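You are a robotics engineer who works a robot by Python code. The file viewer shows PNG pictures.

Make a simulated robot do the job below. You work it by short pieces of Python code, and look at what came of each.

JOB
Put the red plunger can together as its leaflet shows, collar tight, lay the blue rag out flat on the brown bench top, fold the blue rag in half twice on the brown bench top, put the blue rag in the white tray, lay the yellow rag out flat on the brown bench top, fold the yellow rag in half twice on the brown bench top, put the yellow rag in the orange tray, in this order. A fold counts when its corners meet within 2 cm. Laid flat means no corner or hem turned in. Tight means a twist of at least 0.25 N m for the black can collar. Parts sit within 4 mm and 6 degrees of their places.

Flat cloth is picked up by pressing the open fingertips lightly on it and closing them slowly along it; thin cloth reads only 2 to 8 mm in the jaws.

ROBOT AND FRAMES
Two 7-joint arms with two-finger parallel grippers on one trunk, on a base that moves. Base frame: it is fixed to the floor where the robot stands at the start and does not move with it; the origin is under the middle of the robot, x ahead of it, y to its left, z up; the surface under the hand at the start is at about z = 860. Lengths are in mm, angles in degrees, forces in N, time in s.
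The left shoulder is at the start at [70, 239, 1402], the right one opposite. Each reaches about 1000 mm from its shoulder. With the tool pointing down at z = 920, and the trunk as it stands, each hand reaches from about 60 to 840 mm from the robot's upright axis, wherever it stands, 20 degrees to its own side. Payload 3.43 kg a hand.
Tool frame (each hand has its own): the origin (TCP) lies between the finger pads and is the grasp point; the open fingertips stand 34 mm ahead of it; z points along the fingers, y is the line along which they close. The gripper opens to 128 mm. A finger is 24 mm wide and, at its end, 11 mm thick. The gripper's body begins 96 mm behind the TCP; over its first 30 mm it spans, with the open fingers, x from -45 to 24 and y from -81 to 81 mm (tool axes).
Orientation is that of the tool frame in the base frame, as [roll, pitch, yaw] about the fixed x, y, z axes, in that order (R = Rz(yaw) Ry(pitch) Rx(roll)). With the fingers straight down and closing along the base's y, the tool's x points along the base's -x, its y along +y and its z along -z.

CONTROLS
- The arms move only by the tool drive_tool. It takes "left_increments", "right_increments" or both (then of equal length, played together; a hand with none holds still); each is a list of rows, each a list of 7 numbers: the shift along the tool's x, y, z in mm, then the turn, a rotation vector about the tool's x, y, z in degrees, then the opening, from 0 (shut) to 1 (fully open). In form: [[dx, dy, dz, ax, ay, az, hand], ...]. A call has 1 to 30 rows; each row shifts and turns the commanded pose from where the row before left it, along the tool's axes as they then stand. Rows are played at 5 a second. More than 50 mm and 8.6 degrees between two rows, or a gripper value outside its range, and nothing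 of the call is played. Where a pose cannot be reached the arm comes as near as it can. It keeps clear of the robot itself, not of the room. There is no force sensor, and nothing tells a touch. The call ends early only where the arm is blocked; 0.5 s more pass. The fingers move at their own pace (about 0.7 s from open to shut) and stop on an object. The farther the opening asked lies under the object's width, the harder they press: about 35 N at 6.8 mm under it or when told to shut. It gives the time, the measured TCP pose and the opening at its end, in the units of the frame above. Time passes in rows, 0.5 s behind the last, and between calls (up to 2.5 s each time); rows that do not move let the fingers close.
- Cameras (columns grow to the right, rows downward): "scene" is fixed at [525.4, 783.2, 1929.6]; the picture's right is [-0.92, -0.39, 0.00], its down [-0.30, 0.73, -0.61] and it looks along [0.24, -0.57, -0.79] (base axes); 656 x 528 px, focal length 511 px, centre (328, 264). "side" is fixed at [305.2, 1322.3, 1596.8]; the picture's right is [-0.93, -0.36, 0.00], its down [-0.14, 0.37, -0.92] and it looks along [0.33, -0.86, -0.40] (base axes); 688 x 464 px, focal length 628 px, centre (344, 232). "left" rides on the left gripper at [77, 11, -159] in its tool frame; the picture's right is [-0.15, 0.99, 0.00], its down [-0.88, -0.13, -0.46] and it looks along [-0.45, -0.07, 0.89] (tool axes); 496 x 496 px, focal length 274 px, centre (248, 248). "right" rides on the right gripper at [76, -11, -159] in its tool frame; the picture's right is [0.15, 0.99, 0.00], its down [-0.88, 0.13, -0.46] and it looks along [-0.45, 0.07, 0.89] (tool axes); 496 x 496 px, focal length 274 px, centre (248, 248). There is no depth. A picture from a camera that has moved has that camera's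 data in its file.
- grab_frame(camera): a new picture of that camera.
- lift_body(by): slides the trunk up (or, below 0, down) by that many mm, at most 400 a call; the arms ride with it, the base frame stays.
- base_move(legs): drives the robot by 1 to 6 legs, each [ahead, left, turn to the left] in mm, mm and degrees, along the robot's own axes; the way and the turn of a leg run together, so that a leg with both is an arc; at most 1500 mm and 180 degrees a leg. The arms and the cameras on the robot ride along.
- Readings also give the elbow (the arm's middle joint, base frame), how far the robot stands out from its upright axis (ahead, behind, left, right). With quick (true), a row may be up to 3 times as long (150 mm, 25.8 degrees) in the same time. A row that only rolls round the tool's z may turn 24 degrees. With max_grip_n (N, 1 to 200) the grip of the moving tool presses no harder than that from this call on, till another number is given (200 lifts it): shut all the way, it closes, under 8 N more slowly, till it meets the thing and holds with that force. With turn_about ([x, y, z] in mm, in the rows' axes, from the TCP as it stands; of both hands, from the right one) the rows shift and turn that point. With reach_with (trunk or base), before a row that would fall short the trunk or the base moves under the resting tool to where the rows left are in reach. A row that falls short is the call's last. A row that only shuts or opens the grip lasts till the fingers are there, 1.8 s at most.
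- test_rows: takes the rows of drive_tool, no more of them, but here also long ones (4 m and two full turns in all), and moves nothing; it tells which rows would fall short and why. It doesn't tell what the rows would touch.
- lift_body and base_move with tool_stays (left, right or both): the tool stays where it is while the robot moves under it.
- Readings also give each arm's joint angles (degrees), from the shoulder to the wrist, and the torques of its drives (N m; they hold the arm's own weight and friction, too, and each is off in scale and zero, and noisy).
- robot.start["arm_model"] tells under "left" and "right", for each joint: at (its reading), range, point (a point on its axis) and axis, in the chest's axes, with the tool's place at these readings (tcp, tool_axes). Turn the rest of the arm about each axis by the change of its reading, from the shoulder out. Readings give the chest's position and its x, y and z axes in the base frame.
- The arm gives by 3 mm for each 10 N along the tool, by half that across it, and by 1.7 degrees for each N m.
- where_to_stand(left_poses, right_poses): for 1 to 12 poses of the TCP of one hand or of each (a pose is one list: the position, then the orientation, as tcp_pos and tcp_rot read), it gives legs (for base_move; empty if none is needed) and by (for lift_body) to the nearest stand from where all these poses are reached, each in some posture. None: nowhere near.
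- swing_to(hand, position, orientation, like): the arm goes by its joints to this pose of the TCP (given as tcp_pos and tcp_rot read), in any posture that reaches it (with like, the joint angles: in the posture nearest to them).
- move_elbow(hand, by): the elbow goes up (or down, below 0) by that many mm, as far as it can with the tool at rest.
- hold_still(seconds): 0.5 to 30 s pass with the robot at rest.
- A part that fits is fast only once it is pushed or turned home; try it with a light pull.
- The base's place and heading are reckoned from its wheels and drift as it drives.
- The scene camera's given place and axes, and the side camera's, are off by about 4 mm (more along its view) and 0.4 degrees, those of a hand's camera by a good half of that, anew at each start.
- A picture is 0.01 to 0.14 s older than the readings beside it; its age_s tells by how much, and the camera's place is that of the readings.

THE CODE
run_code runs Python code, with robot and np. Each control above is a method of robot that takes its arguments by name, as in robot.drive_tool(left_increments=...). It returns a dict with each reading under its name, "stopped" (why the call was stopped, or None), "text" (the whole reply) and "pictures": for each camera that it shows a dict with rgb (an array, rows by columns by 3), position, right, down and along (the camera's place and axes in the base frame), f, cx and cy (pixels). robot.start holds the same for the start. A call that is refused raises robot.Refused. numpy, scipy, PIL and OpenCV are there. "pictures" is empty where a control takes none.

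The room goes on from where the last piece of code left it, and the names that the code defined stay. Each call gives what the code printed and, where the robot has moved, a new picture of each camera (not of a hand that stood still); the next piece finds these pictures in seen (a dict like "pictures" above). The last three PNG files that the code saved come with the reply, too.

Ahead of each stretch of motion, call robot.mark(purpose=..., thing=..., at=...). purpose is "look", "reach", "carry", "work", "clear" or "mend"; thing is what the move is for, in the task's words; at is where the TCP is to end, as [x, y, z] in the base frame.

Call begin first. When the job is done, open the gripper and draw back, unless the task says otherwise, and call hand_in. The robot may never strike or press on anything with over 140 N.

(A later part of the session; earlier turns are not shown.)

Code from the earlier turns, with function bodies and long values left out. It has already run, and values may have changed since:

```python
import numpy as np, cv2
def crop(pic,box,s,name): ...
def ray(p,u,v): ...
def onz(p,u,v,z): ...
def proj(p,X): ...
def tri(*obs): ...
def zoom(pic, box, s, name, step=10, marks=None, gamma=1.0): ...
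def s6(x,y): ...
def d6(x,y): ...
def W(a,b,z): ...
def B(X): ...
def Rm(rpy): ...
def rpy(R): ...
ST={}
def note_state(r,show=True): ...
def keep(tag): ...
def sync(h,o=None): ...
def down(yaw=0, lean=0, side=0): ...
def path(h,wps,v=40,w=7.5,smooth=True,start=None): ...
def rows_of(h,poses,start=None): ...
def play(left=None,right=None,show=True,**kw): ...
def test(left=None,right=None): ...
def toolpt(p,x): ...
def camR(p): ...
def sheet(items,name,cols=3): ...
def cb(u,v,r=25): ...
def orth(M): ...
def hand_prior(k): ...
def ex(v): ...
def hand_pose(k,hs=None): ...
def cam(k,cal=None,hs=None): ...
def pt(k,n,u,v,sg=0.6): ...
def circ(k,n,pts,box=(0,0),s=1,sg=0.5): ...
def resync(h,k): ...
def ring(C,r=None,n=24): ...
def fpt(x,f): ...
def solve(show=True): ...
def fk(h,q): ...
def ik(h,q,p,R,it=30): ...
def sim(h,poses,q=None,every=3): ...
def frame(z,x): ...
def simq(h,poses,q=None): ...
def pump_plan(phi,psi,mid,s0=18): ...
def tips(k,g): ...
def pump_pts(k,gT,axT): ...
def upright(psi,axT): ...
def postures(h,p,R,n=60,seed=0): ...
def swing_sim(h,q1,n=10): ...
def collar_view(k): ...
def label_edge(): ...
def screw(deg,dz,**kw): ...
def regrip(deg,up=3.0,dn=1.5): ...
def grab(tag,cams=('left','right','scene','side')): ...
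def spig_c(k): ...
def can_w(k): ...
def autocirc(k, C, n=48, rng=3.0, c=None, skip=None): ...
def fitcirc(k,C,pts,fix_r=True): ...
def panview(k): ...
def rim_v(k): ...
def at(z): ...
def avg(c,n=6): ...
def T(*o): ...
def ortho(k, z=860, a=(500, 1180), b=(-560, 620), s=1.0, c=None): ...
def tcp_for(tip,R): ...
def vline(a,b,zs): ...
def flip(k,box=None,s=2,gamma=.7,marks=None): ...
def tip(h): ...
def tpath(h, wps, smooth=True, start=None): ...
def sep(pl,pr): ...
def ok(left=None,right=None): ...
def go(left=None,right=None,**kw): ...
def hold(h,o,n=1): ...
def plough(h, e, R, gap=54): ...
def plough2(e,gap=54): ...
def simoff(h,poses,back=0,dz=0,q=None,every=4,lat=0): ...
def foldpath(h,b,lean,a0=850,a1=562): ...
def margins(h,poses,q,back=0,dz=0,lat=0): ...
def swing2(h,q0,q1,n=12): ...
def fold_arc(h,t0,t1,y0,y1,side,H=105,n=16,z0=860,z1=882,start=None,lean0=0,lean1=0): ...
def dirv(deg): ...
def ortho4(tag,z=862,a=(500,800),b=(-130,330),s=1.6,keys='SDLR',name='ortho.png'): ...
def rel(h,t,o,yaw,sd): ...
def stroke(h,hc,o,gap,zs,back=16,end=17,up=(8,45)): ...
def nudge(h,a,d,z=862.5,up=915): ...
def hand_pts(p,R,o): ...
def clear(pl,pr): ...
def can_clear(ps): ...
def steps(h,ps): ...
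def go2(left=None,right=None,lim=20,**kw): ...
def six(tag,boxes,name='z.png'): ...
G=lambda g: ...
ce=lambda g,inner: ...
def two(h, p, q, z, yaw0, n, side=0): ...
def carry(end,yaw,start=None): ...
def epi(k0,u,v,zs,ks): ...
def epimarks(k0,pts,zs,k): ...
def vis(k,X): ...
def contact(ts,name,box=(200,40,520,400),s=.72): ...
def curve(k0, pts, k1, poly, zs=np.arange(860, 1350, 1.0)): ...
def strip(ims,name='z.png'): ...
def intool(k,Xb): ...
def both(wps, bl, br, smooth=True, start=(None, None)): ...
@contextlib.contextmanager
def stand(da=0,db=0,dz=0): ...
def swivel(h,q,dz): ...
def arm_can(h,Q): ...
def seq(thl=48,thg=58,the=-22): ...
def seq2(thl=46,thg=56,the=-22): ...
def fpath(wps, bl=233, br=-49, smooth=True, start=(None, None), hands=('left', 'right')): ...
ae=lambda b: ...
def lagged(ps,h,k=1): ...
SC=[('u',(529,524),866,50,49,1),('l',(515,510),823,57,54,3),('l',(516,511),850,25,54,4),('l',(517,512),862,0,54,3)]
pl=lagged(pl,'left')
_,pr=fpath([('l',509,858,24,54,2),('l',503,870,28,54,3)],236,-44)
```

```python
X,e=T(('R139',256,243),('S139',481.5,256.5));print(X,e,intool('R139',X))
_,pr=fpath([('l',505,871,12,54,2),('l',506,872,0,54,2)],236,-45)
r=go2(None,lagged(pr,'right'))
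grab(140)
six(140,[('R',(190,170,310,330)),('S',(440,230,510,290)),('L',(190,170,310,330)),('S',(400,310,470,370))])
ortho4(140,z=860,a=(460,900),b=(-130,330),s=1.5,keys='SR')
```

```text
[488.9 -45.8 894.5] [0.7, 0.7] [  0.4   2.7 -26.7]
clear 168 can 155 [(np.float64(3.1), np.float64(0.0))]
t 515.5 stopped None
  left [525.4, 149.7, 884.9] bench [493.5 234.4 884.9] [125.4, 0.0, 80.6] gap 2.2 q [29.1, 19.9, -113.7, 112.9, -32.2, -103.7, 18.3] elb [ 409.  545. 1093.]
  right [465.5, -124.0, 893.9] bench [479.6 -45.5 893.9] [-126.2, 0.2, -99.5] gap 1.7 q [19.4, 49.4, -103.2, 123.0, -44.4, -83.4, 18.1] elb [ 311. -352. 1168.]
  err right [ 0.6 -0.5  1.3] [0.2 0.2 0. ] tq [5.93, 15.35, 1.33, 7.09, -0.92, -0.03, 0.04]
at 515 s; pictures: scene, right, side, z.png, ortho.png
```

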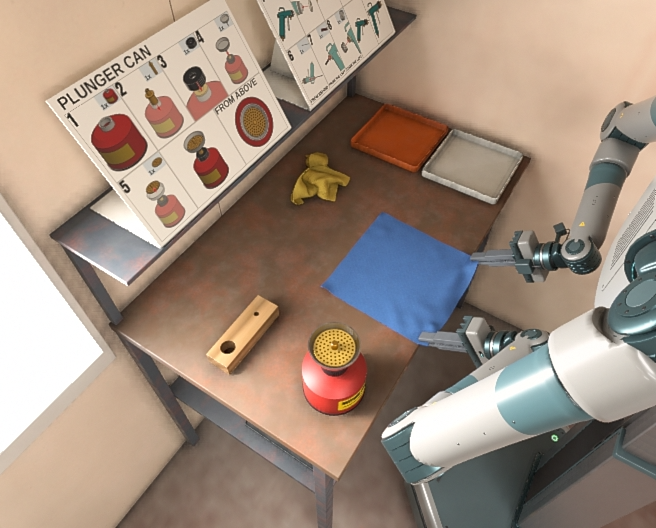

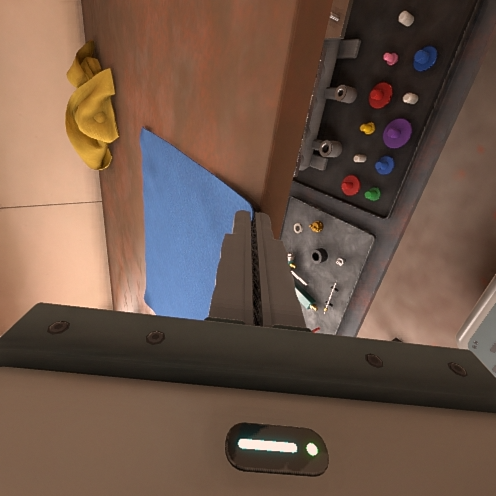

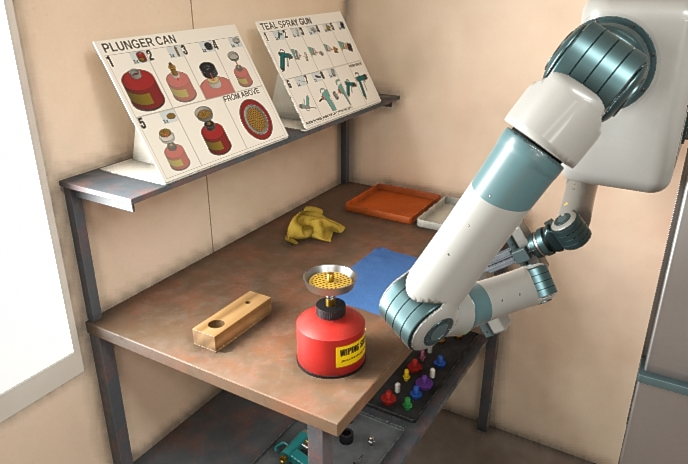

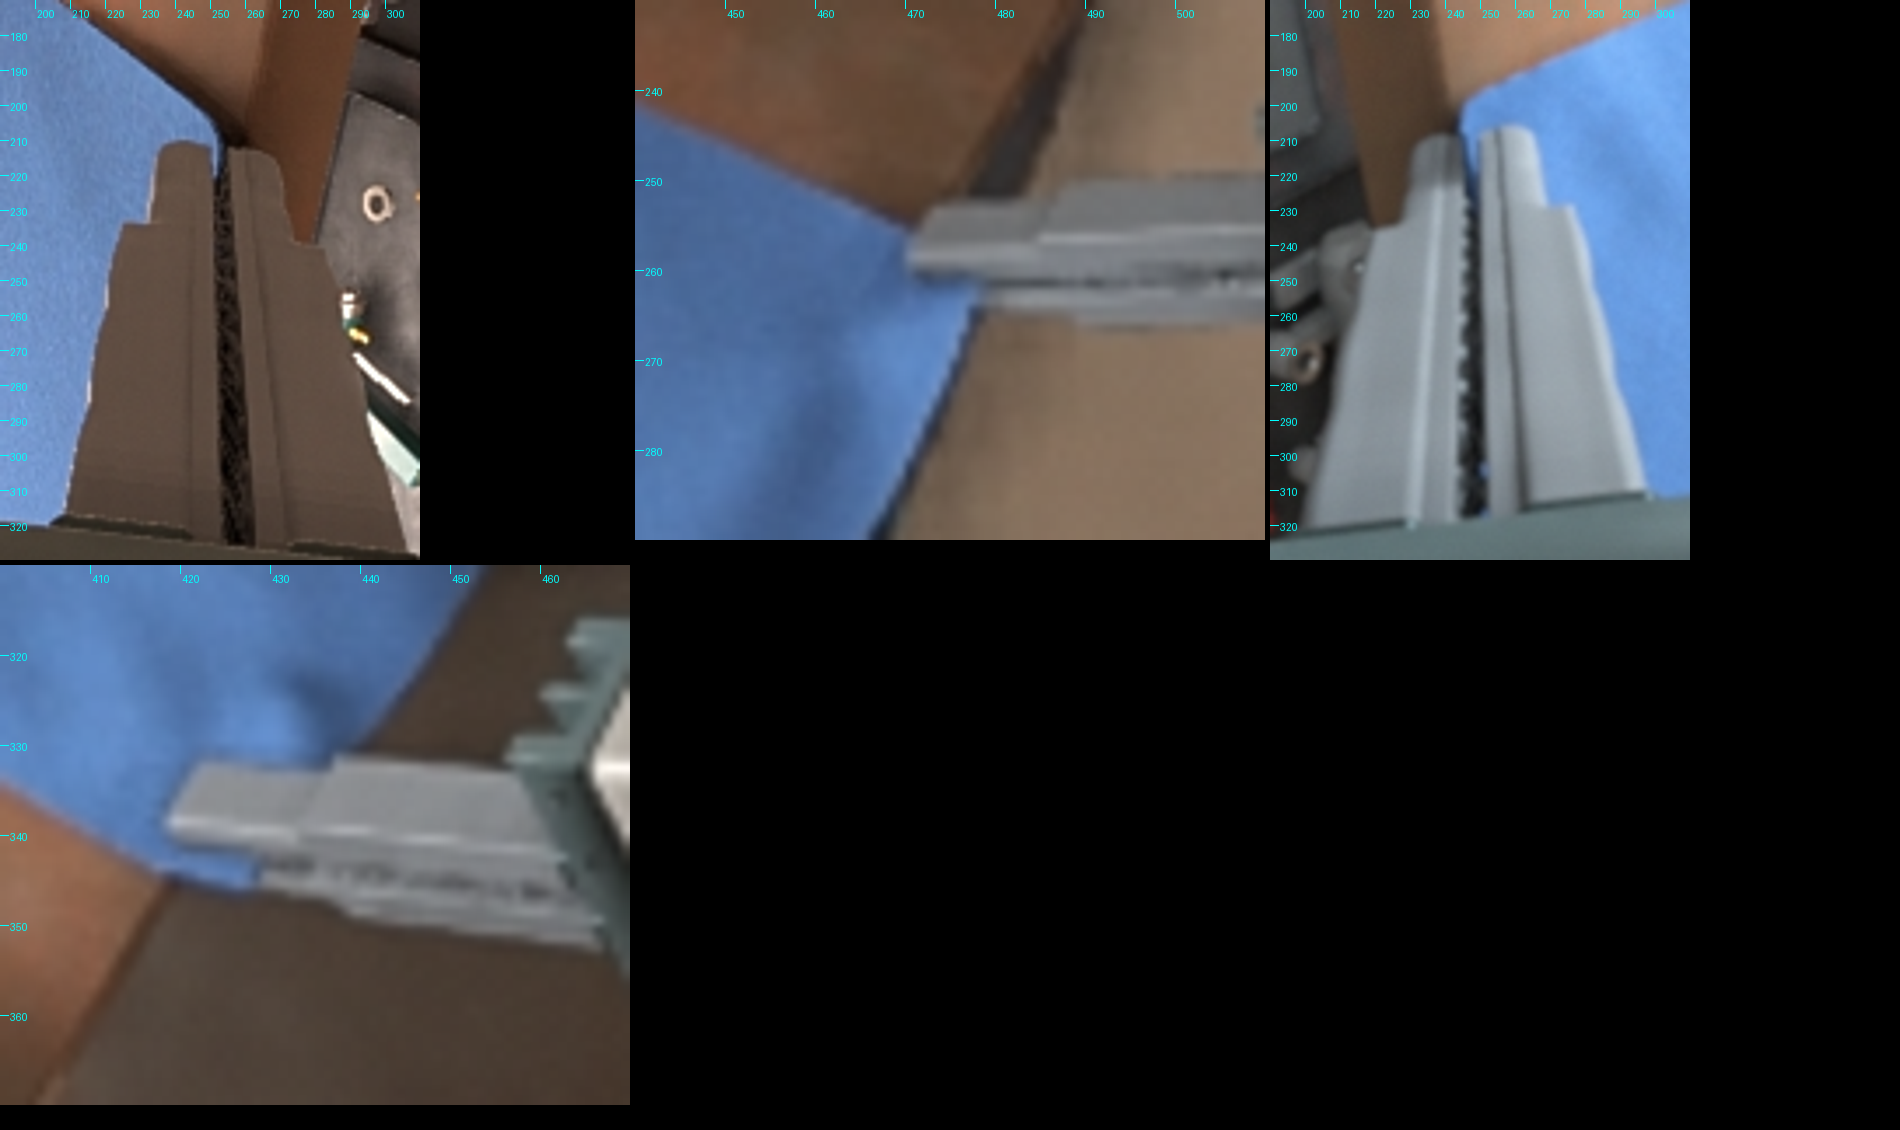

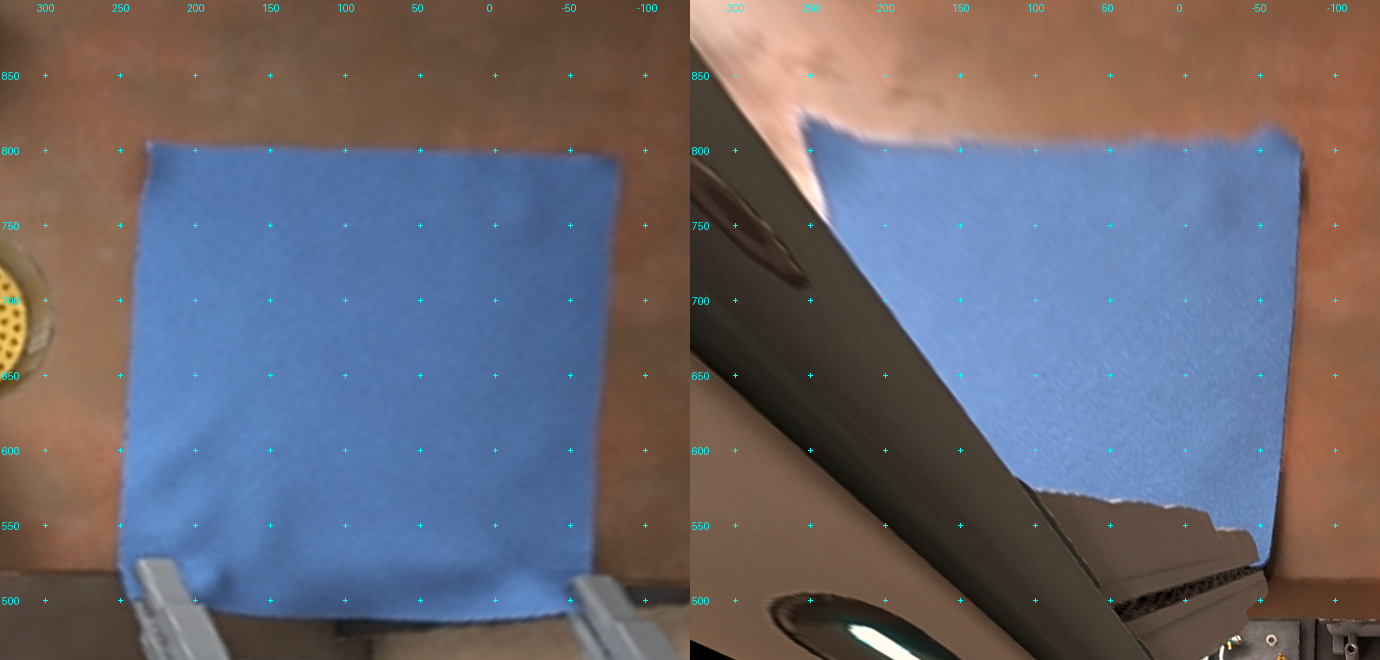

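```python
def both2(wps,smooth=True,start=(None,None)):
    # waypoints ((al,ar),(bl,br),z,theta,dyaw,n[,opening])
    L=[];R=[]
    for w in wps:
        a,b,z,th,dy,n=w[:6];e=dict(o=w[6]) if len(w)>6 and w[6] is not None else {}
        al,ar=a if isinstance(a,tuple) else (a,a);zl,zr=z if isinstance(z,tuple) else (z,z)
        L.append(dict(t=(al,b[0],zl),R=down(270+dy,0,-th),n=n,**e));R.append(dict(t=(ar,b[1],zr),R=down(90+dy,0,th),n=n,**e))
    return tpath('left',L,smooth=smooth,start=start[0]),tpath('right',R,smooth=smooth,start=start[1])
def foldw(a0,b0,a1,b1,the,dy,zend=886):
    a0,b0,a1,b1=[np.array(x,float) for x in(a0,b0,a1,b1)];w=[]
    for g,z,th,n in[(.10,905,42,3),(.28,950,26,3),(.52,980,8,3),(.735,956,the*.3,3),(.91,916,the*.75,3),(1,zend,the,3)]:
        w.append((tuple(a0+(a1-a0)*g),tuple(b0+(b1-b0)*g),z,th,dy*g,n))
    return w
for the in(-22,-26,-30,-35):
    pl,pr=both2(foldw((519,507),(235.5,-45),(772,771),(214,-65.5),the,-3)+[((772,771),(214,-65.5),874,the,-3,1),((800,800),(212,-67.5),874,the*.7,-3,3)])
    print(the,ok(pl,pr),steps('left',pl),min(clear(pl,pr)),min(can_clear(pl)))
    for h,p in(('left',pl),('right',pr)):
        Q,e,m=simq(h,p);print('  ',h,round(e,1),m,arm_can(h,Q),Q[-4].round(),B(fk(h,Q[-4])[2][5]).round())
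```

```text
-22 True (np.float64(26.2), np.float64(6.0)) 166 111
   left 0.3 [ 96.  15.  35.  18.  96.  12. 107.] 97 [ 60.  -8. -72.  21.  68. -89. -65.] [ 873.  209. 1126.]
   right 0.2 [ 87.  44.  44.   8.  79.  27. 108.] 428 [ 62.  21. -85.  44.  84. -86. -64.] [ 872.  -71. 1126.]
NOT PLAYED: left hand would fall short: row 19 (row 19: the arm is stretched; short by 11.0 mm and 1.0 degrees; the last pose is in reach with the trunk moved by -50.0 mm; with reach_with the robot looks for a place from which the rows are in reach)
-26 False (np.float64(26.2), np.float64(6.0)) 166 111
   left 84.5 [ 96.  11.  35.   9.  94.  12. 101.] 97 [ 61. -11. -68.  12.  65. -90. -70.] [ 875.  210. 1122.]
   right 0.3 [ 87.  39.  44.   8.  77.  24. 102.] 428 [ 62.  16. -85.  34.  86. -89. -70.] [ 888.  -72. 1119.]
NOT PLAYED: left hand would fall short: row 18, 19 (row 18: the arm is stretched; short by 10.0 mm and 2.0 degrees; the last pose is in reach with the trunk moved by -50.0 mm; with reach_with the robot looks for a place from which the rows are in reach)
-30 False (np.float64(26.2), np.float64(6.0)) 166 111
   left 93.8 [ 96.  16.  35.  13.  93.  12. 107.] 97 [ 60.  -6. -67.  15.  64. -97. -65.] [ 887.  266. 1116.]
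   right 1.2 [87. 29. 44.  8. 76. 21. 89.] 428 [ 63.   6. -87.  10.  88. -92. -83.] [ 903.  -72. 1112.]
NOT PLAYED: left hand would fall short: row 17, 18, 19 (row 17: the arm is stretched; short by 8.0 mm and 2.0 degrees; the last pose is in reach with the trunk moved by -100.0 mm; with reach_with the robot looks for a place from which the rows are in reach)
right hand would fall short: row 18, 19 (row 18: the arm is stretched; short by 4.0 mm and 1.0 degrees; the last pose is in reach with the trunk moved by -50.0 mm; with reach_with the robot looks for a place from which the rows are in reach)
-35 False (np.float64(26.2), np.float64(6.2)) 166 111
   left 121.6 [ 96.  13.  35.   9.  92.  12. 102.] 97 [ 62. -10. -59.  11.  56. -97. -70.] [ 890.  237. 1136.]
   right 67.0 [87. 26. 44.  2. 75. 18. 85.] 422 [ 63.   7. -86.  13.  88. -95. -83.] [ 901.  -73. 1109.]
at 515 s; pictures: scene, side
```

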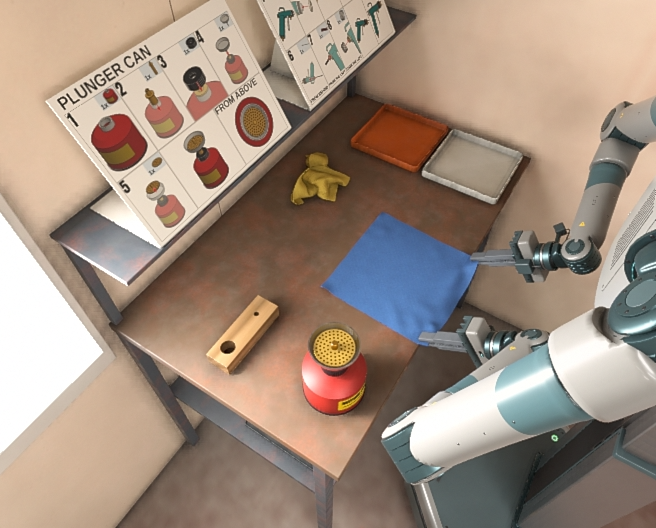

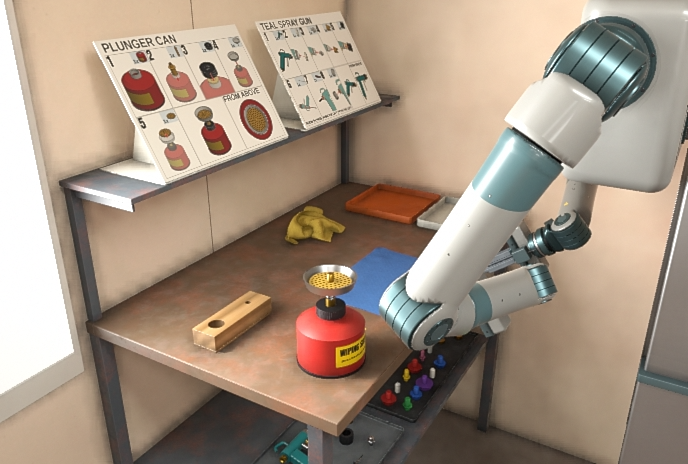

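```python
robot.mark(purpose='work',thing='blue rag, first fold',at=[float(x) for x in W(783,75,906)])
pl,pr=both2(foldw((519,507),(235.5,-45),(770,770),(214,-65.5),-20,-3))
r=go2(pl,pr)
grab(141)
ortho4(141,z=861,a=(590,860),b=(-130,290),s=2)
six(141,[('L',(130,110,350,330)),('R',(150,110,370,330)),('D',(290,220,440,330))])
```

```text
clear 166 can 111 [(np.float64(26.0), np.float64(6.0)), (np.float64(26.9), np.float64(6.0))]
t 520.7 stopped None
  left [807.2, 79.7, 916.7] bench [783.  211.8 916.7] [-159.9, -0.1, 77.7] gap 2.2 q [58.5, -0.6, -72.6, 39.3, 68.2, -92.2, -54.7] elb [ 589.  394. 1238.]
  right [760.3, -193.5, 917.6] bench [781.8 -65.4 917.6] [159.9, 0.2, -102.3] gap 1.7 q [61.5, 25.1, -84.0, 54.4, 83.1, -86.7, -58.7] elb [ 571. -204. 1268.]
  err left [ 1.4 -1.6 -1.2] [0.1  0.09 0.2 ] tq [19.66, -2.99, 8.07, 4.49, 0.25, -0.62, -0.14]
  err right [ 0.2  0.7 -0.3] [0.2  0.09 0.2 ] tq [29.64, 4.63, 6.5, 1.61, 0.1, -0.27, 0.03]
at 521 s; pictures: scene, right, left, side, ortho.png, z.png
```

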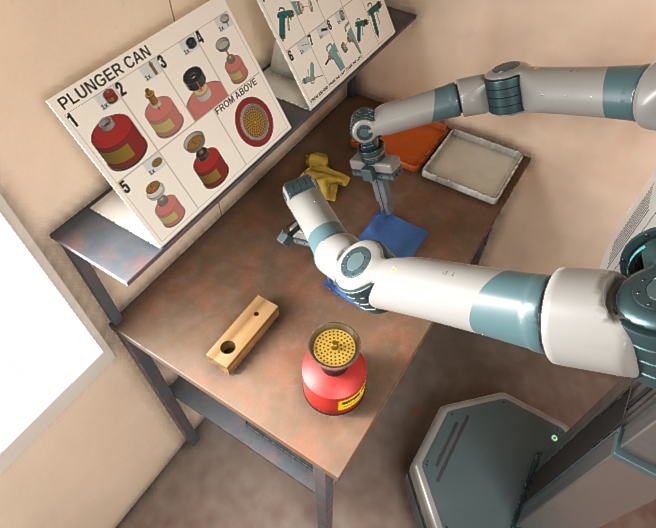

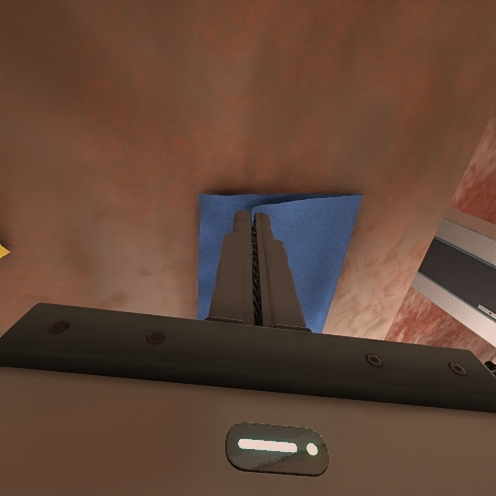

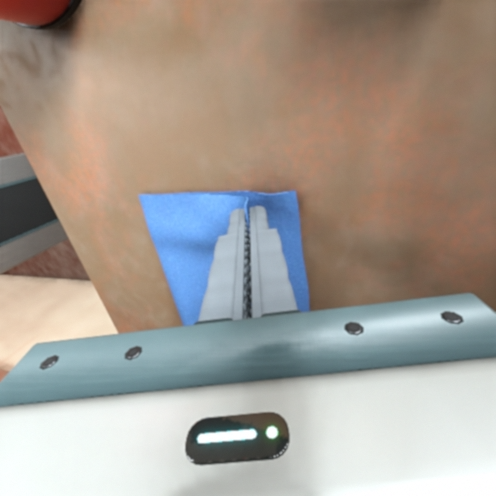

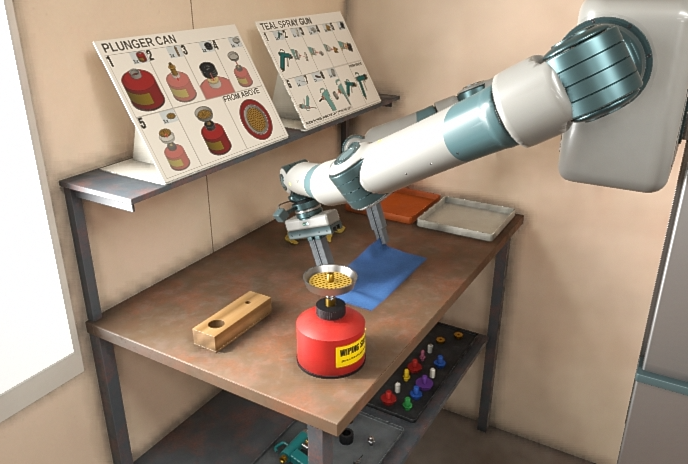

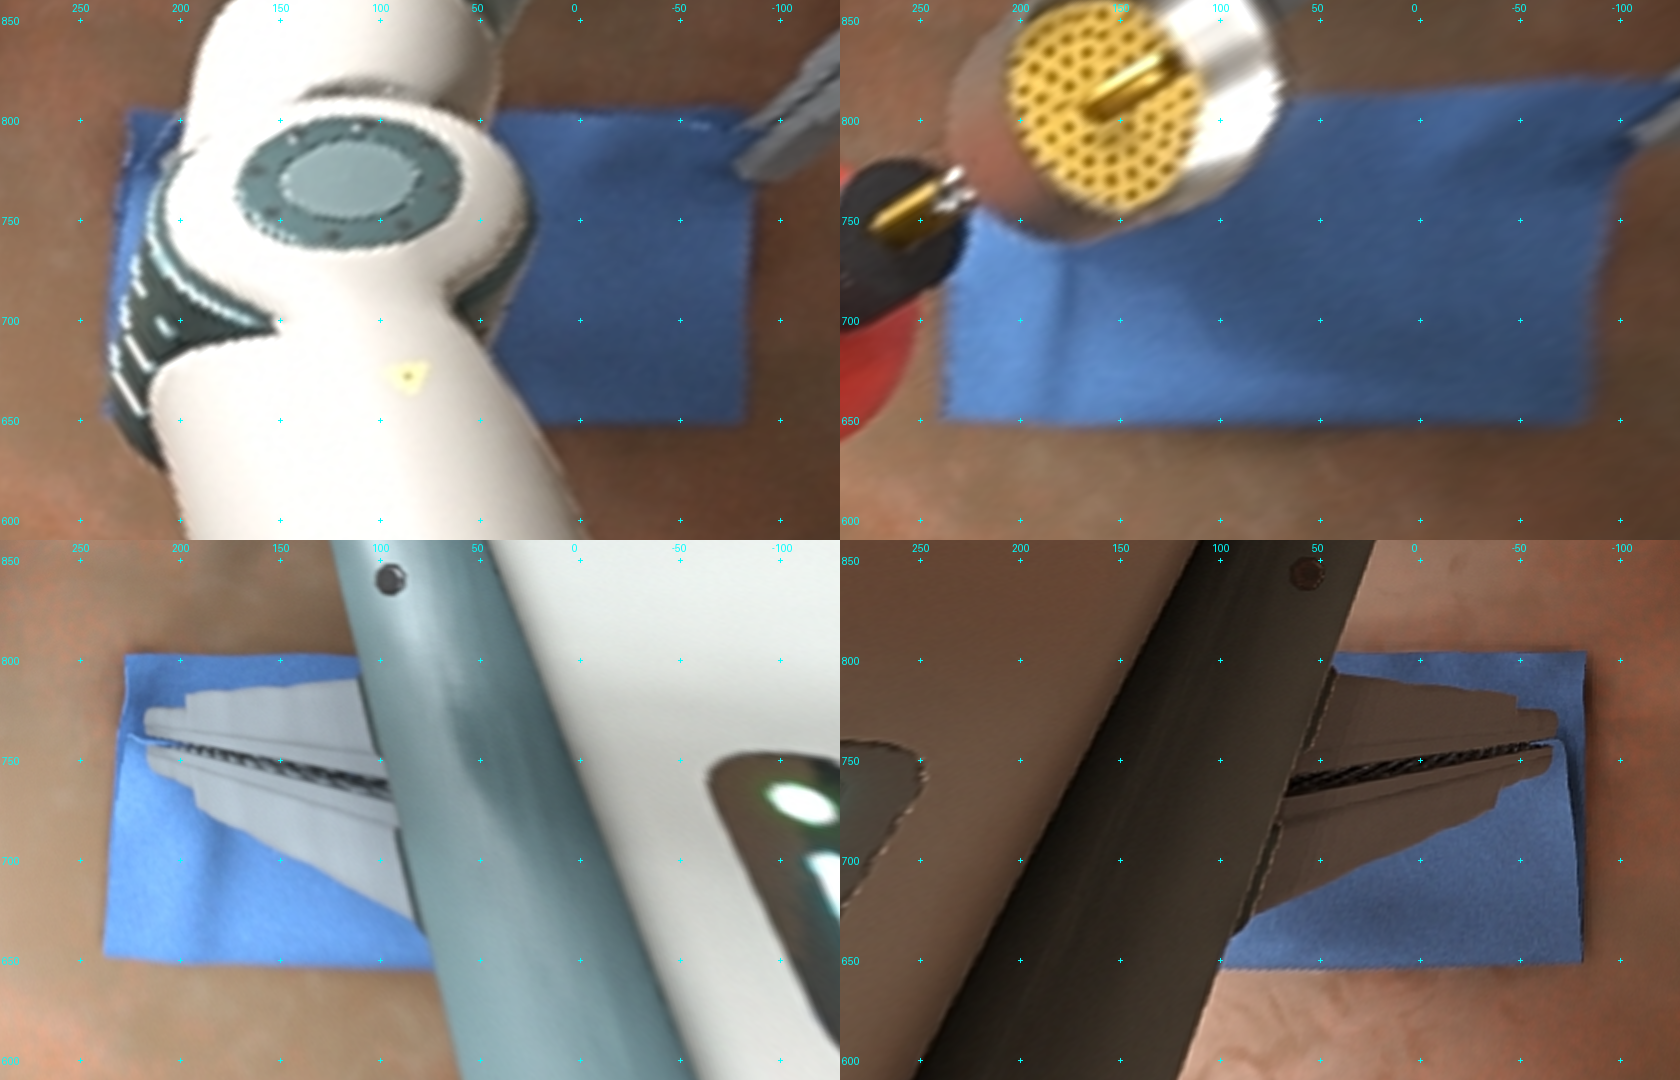

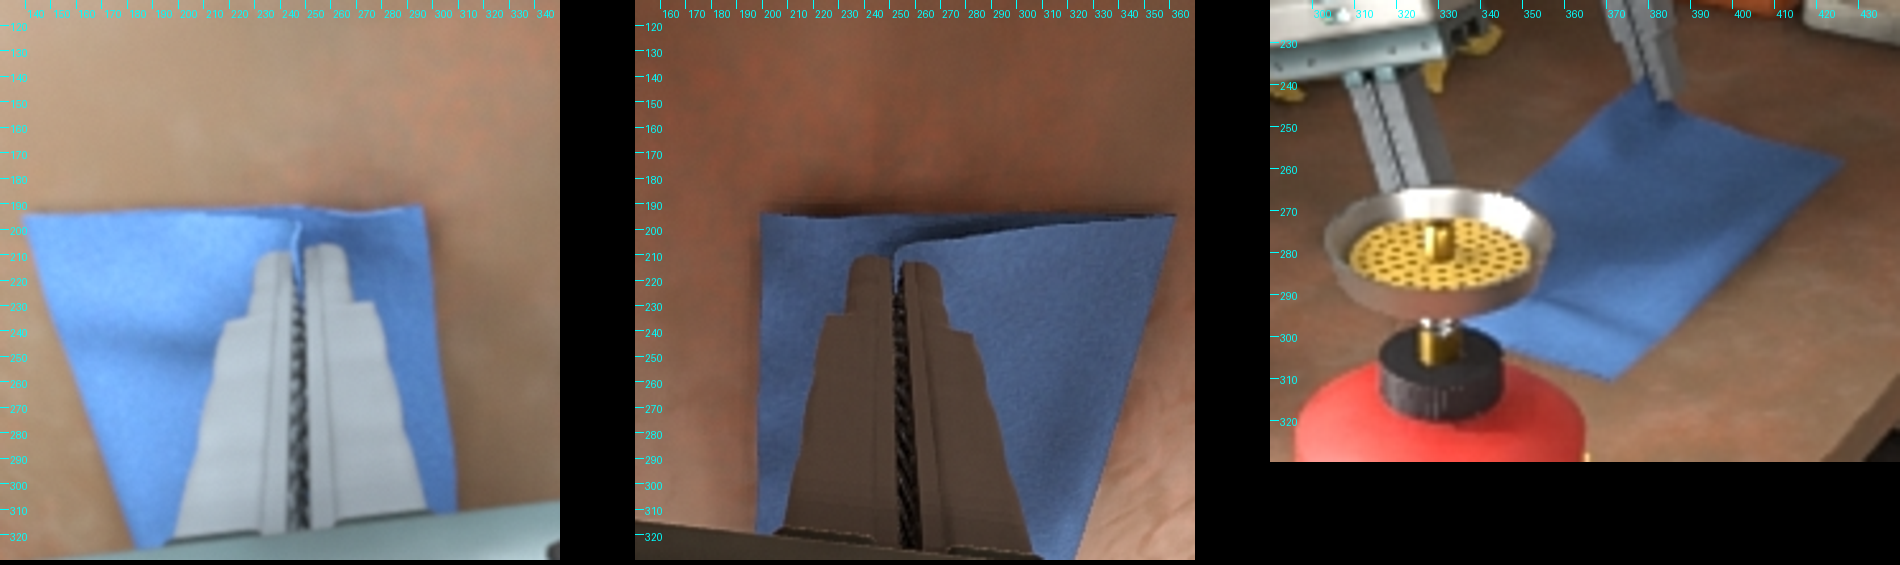

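```python
bb=(212,-68.5)
pl,pr=both2([((774,775),bb,875,-20,-3,2),((777,778),bb,875,-19,-3,2,G(16)),((799,800),bb,877,-11,-3,3,G(24)),((803,804),bb,892,-7,-3,2),((790,790),(208,-55),935,0,-3,3,G(40))])
robot.mark(purpose='clear',thing='blue rag, first fold',at=[float(x) for x in W(790,75,969)])
r=go2(pl,pr)
grab(142)
ortho4(142,z=862,a=(590,860),b=(-130,290),s=2)
six(142,[('L',(130,110,350,330)),('R',(150,110,370,330)),('D',(290,220,440,330))])
```

```text
clear 150 can 134 [(np.float64(15.6), np.float64(2.7)), (np.float64(16.3), np.float64(2.7))]
t 523.8 stopped None
  left [812.6, 75.1, 968.8] bench [789.1 208.2 968.8] [179.9, -0.2, 77.6] gap 40.1 q [58.2, 11.3, -75.7, 73.4, 57.8, -87.5, -33.8] elb [ 584.  482. 1239.]
  right [772.0, -184.0, 970.0] bench [791.8 -54.1 970. ] [-179.9, 0.0, -102.5] gap 39.6 q [63.8, 36.0, -85.6, 83.2, 69.7, -76.4, -38.5] elb [ 547. -275. 1297.]
  err left [-0.9  0.2 -0.2] [ 0.19 -0.11  0.1 ] tq [18.83, -0.55, 12.01, 5.55, 0.05, -0.23, -0.1]
  err right [1.8 0.9 1. ] [-0.01 -0.1   0.  ] tq [27.79, 6.32, 8.97, 2.67, -0.1, 0.1, 0.01]
at 524 s; pictures: scene, right, left, side, ortho.png, z.png
```

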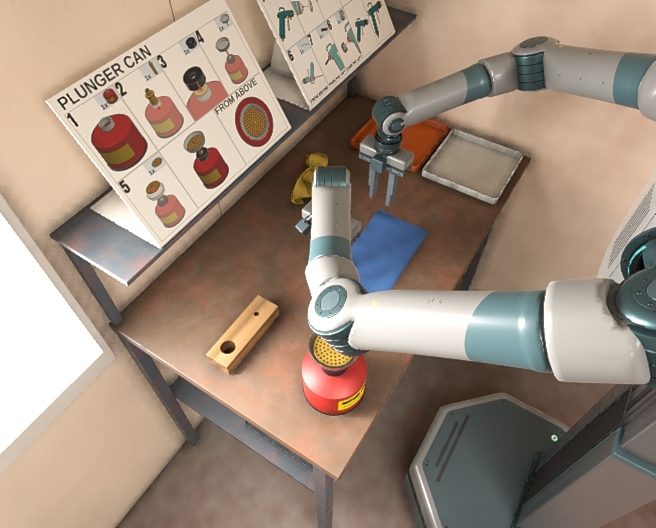

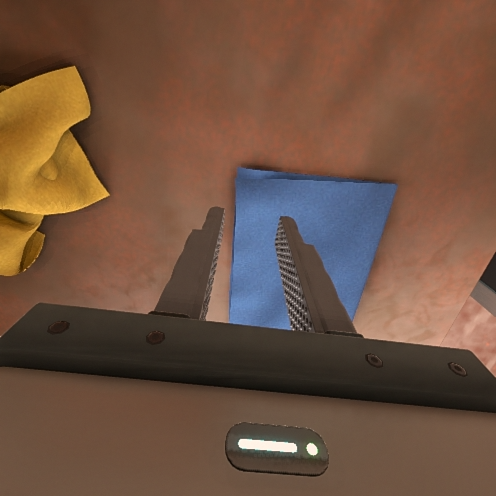

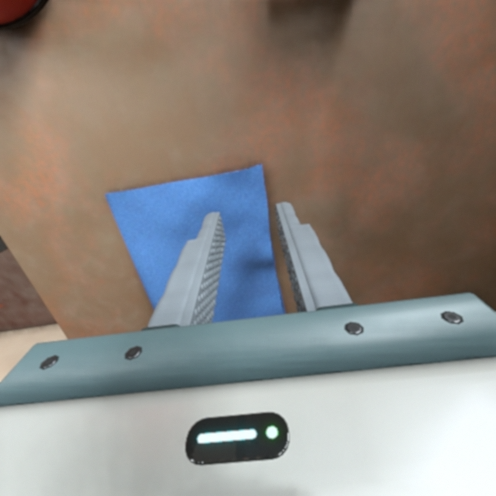

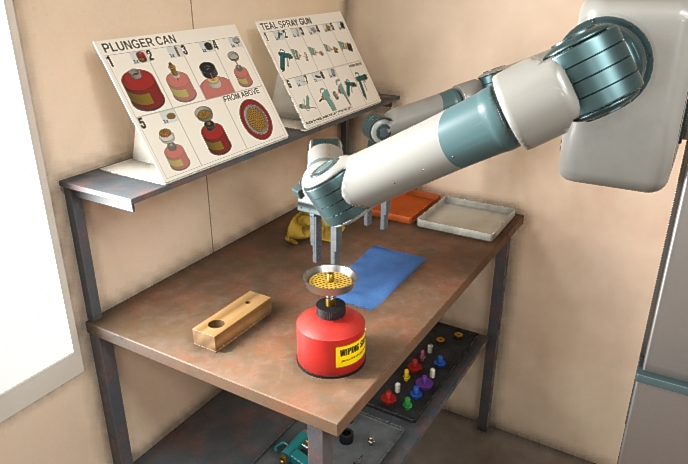

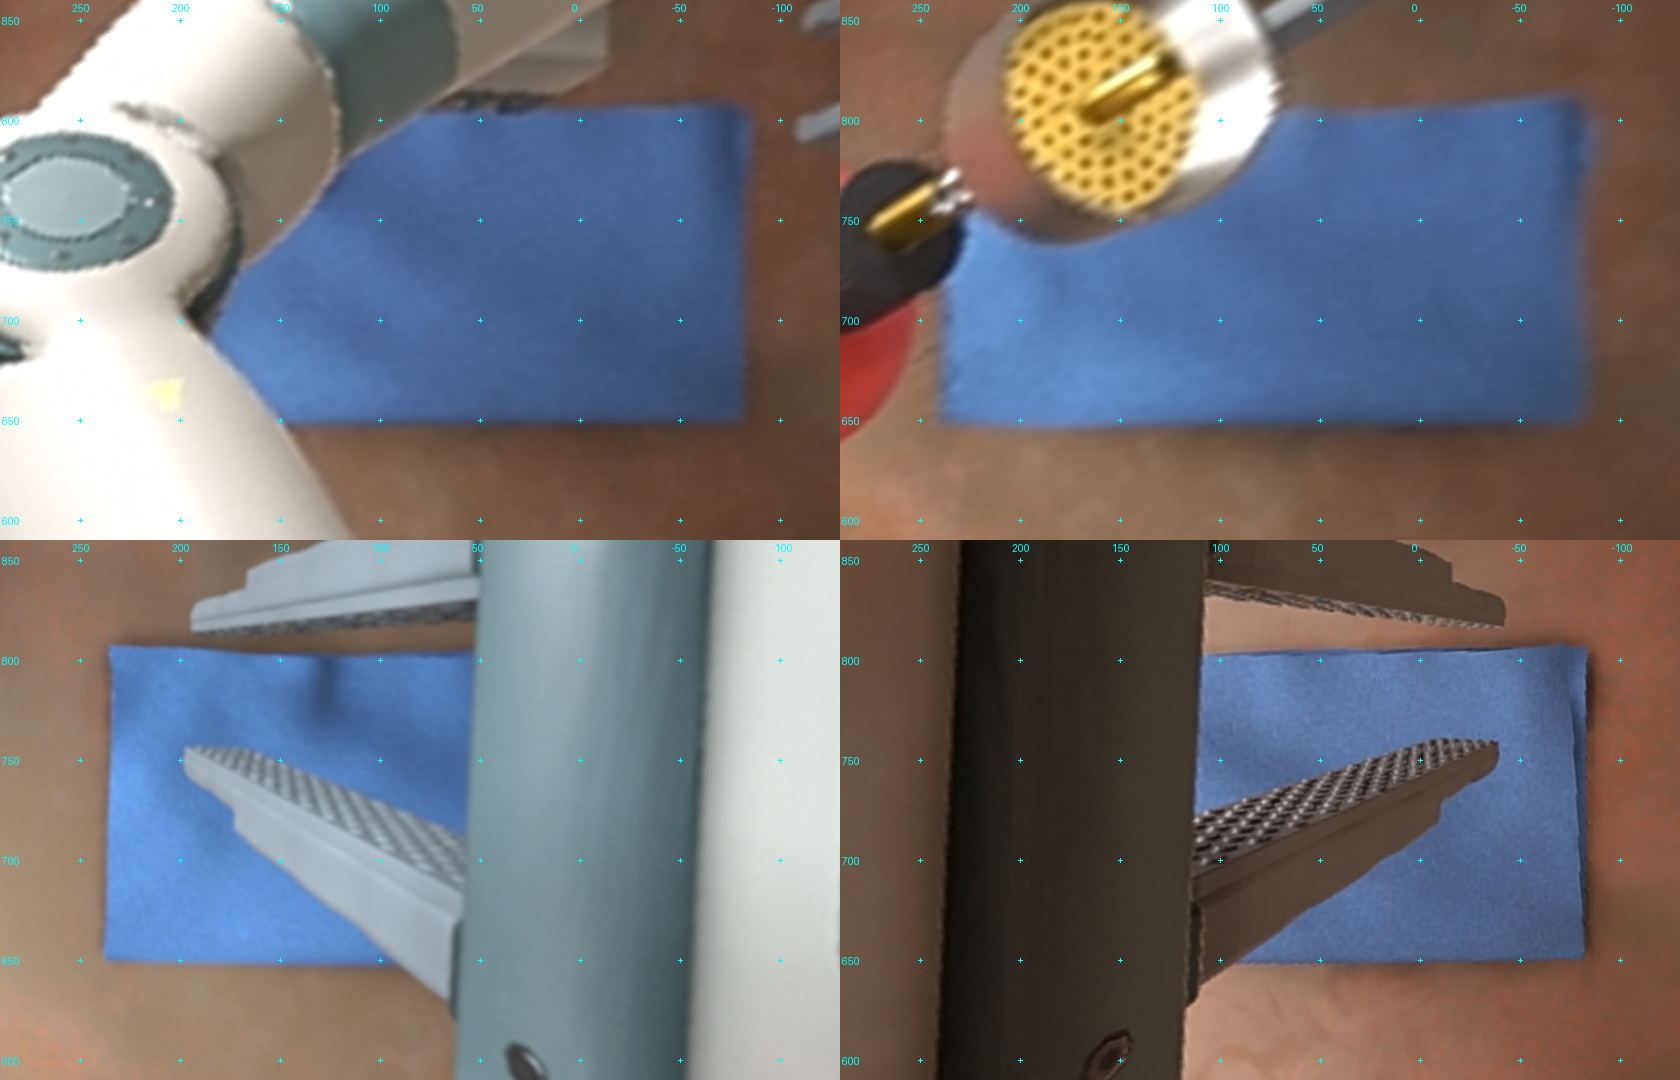

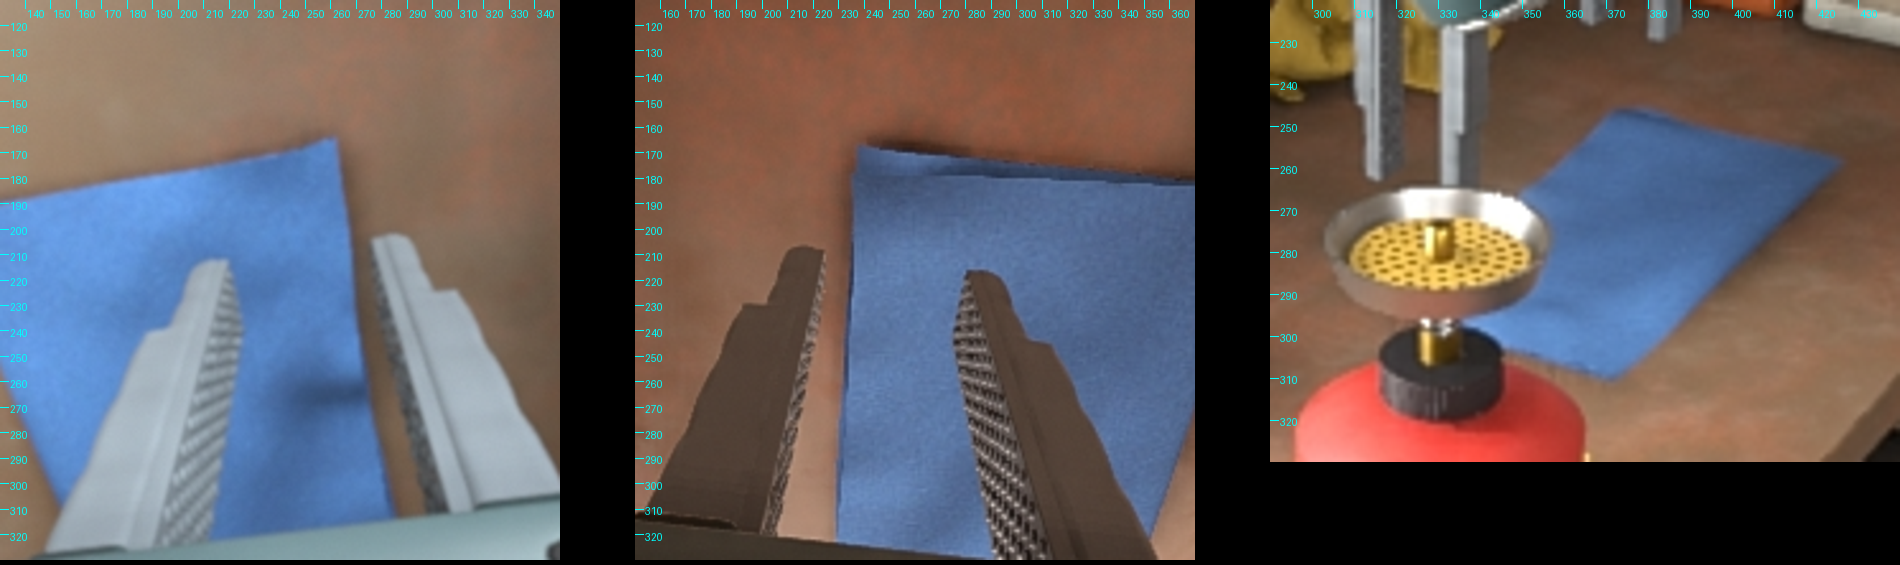

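```python
def spin(h,c0,c1,y0,y1,z,n=16,start=None):
    c0=np.array(c0,float);c1=np.array(c1,float);w=[]
    for i in range(1,n+1):
        f=i/n;r=min(1,f/.9);r=.5*r+.5*(1-np.cos(np.pi*r))/2
        w.append(dict(t=(c0[0]+(c1[0]-c0[0])*f**2.6,c0[1]+(c1[1]-c0[1])*r,z),R=down(y0+(y1-y0)*r),n=1))
    return tpath(h,w,smooth=True,start=start)
pl1=tpath('left',[dict(t=(735,90,905),R=down(350),o=1,n=11),dict(t=(728,77,872),R=down(360),n=3),dict(t=(728,77,859.5),n=3)])
pl2=spin('left',(728,77),(646,105),360,269,859.5,start=pl1[-1])
_,pr1=fpath([('c',600,935,50,20,8),('l',475,890,60,50,7),('l',468,832,60,54,4)],170,42)
pr1=tpath('right',[dict(t=(620,-60,935),R=down(90,0,15),o=G(50),n=7),dict(t=(500,0,912),R=down(90,0,48),o=G(60),n=7),dict(t=(486,35,858),R=down(90,0,54),n=4)])
print(ok(pl1+pl2,pr1),steps('left',pl1+pl2),steps('right',pr1),clear(pl1+pl2,pr1),min(can_clear(pl1+pl2)))
for h,p in(('left',pl1+pl2),('right',pr1)):
    Q,e,m=simq(h,p);print('  ',h,round(e,1),m,arm_can(h,Q),Q[-1].round())
```

```text
True (np.float64(12.1), np.float64(8.1)) (np.float64(25.6), np.float64(4.7)) [145, 137, 116, 102, 93, 79, 83, 91, 87, 100, 88, 92, 113, 131, 137, 145, 154, 166, 172, 170, 169, 170, 166, 155, 144, 133, 123, 116, 110, 104, 96, 89, 82, 73, 68] 132
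   left 0.3 [110.  16.  63.  58. 107.  22. 114.] 72 [ 49.   4. -84.  82.  49. -86. -14.]
   right 0.2 [ 86.  60.  39.   8.  96.  21. 135.] 417 [  20.   37. -108.  119.  -44.  -93.   16.]
at 524 s; pictures: scene, side
```

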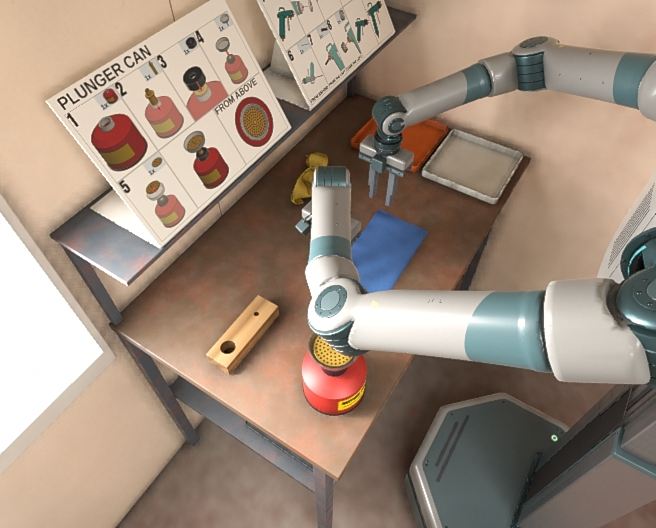

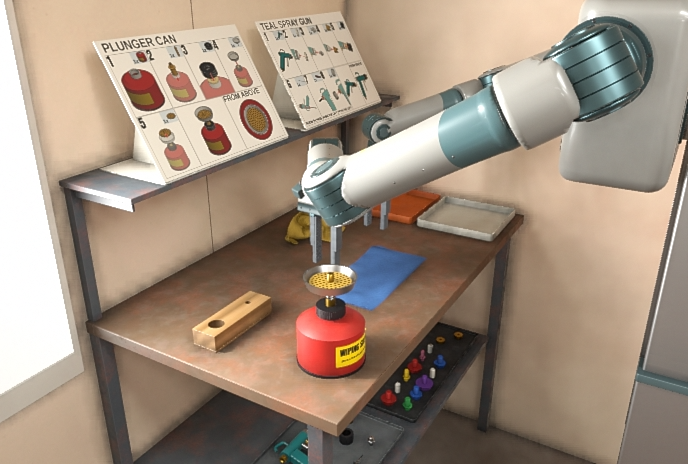

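```python
robot.mark(purpose='reach',thing='blue rag, folded once',at=[float(x) for x in W(728,77,893.5)])
r=go2(pl1,pr1)
grab(143)
ortho4(143,z=862,a=(590,860),b=(-130,290),s=2,keys='SL')
```

```text
clear 79 can 132 [(np.float64(12.1), np.float64(7.5)), (np.float64(25.6), np.float64(4.7))]
t 528.6 stopped None
  left [731.0, -44.4, 895.5] bench [728.3  76.9 895.5] [-180.0, 0.1, 170.4] gap 128.0 q [44.5, -6.8, -64.1, 60.5, 36.2, -88.9, 57.0] elb [ 525.  348. 1166.]
  right [457.2, -40.3, 878.9] bench [457.6  35.7 878.9] [-125.8, 0.2, -99.6] gap 59.6 q [19.3, 37.0, -107.3, 119.4, -44.1, -93.1, 16.0] elb [ 324. -282. 1113.]
  err left [ 0.3 -0.1  2. ] [-0.  -0.1 -0.1] tq [13.66, -6.81, 5.84, 5.85, 0.17, -0.16, -0.12]
  err right [-0.9  0.7  0.9] [ 0.2 -0.2 -0.1] tq [7.24, 9.48, 1.55, 8.13, -0.75, 0.0, -0.06]
at 529 s; pictures: scene, right, left, side, ortho.png
```

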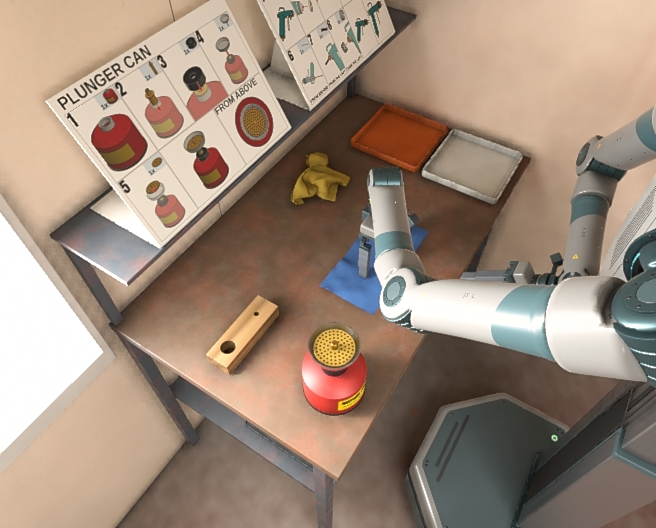

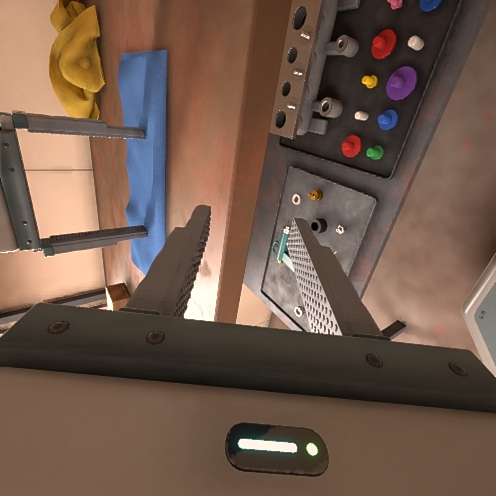

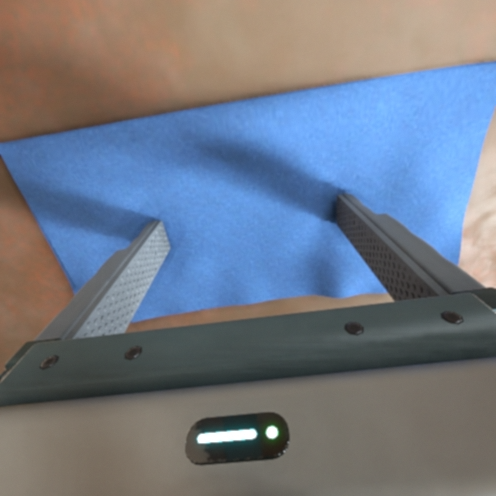

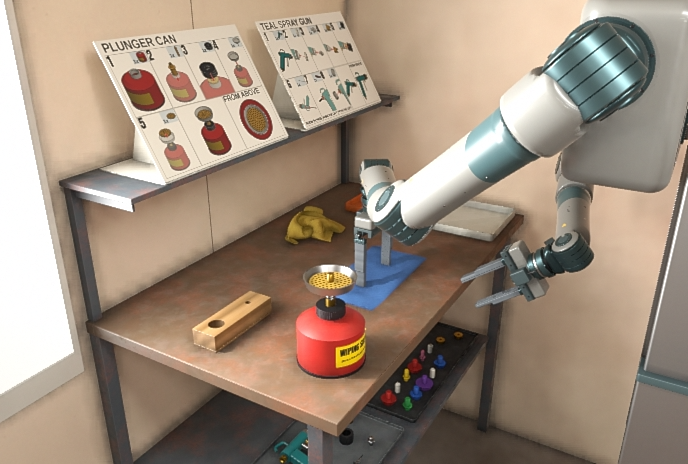

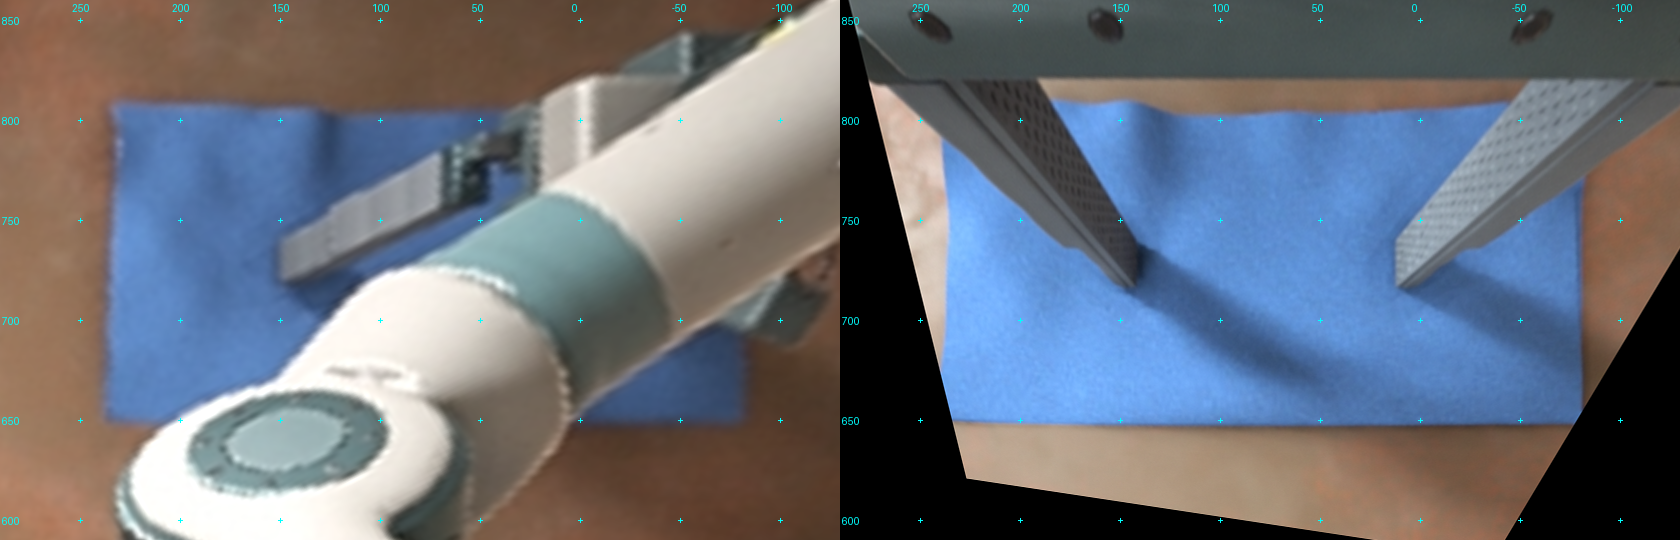

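```python
robot.mark(purpose='work',thing='blue rag, turn for second fold',at=[float(x) for x in W(646,105,893.5)])
pl2=spin('left',(728,77),(646,105),360,269,859.0)
r=go2(pl2[:8],None)
grab(144)
ortho4(144,z=862,a=(500,920),b=(-130,310),s=1.8,keys='SLRD')
```

```text
clear 133 can 189 [(np.float64(4.3), np.float64(8.1))]
t 530.8 stopped None
  left [722.1, -28.8, 896.8] bench [717.   90.8 896.8] [180.0, 0.3, 123.0] gap 128.0 q [48.0, -2.0, -73.9, 66.1, 45.0, -86.1, 16.1] elb [ 546.  383. 1177.]
  right [457.6, -41.1, 879.7] bench [458.1  35.  879.7] [-125.8, 0.2, -99.6] gap 59.6 q [19.4, 37.1, -107.3, 119.4, -44.1, -93.0, 16.0] elb [ 328. -282. 1114.]
  err left [ 0.5 -1.   3.8] [-0.22 -0.2   0.43] tq [14.51, -4.0, 6.57, 5.09, 0.06, -0.12, -0.28]
at 531 s; pictures: scene, left, side, ortho.png
```

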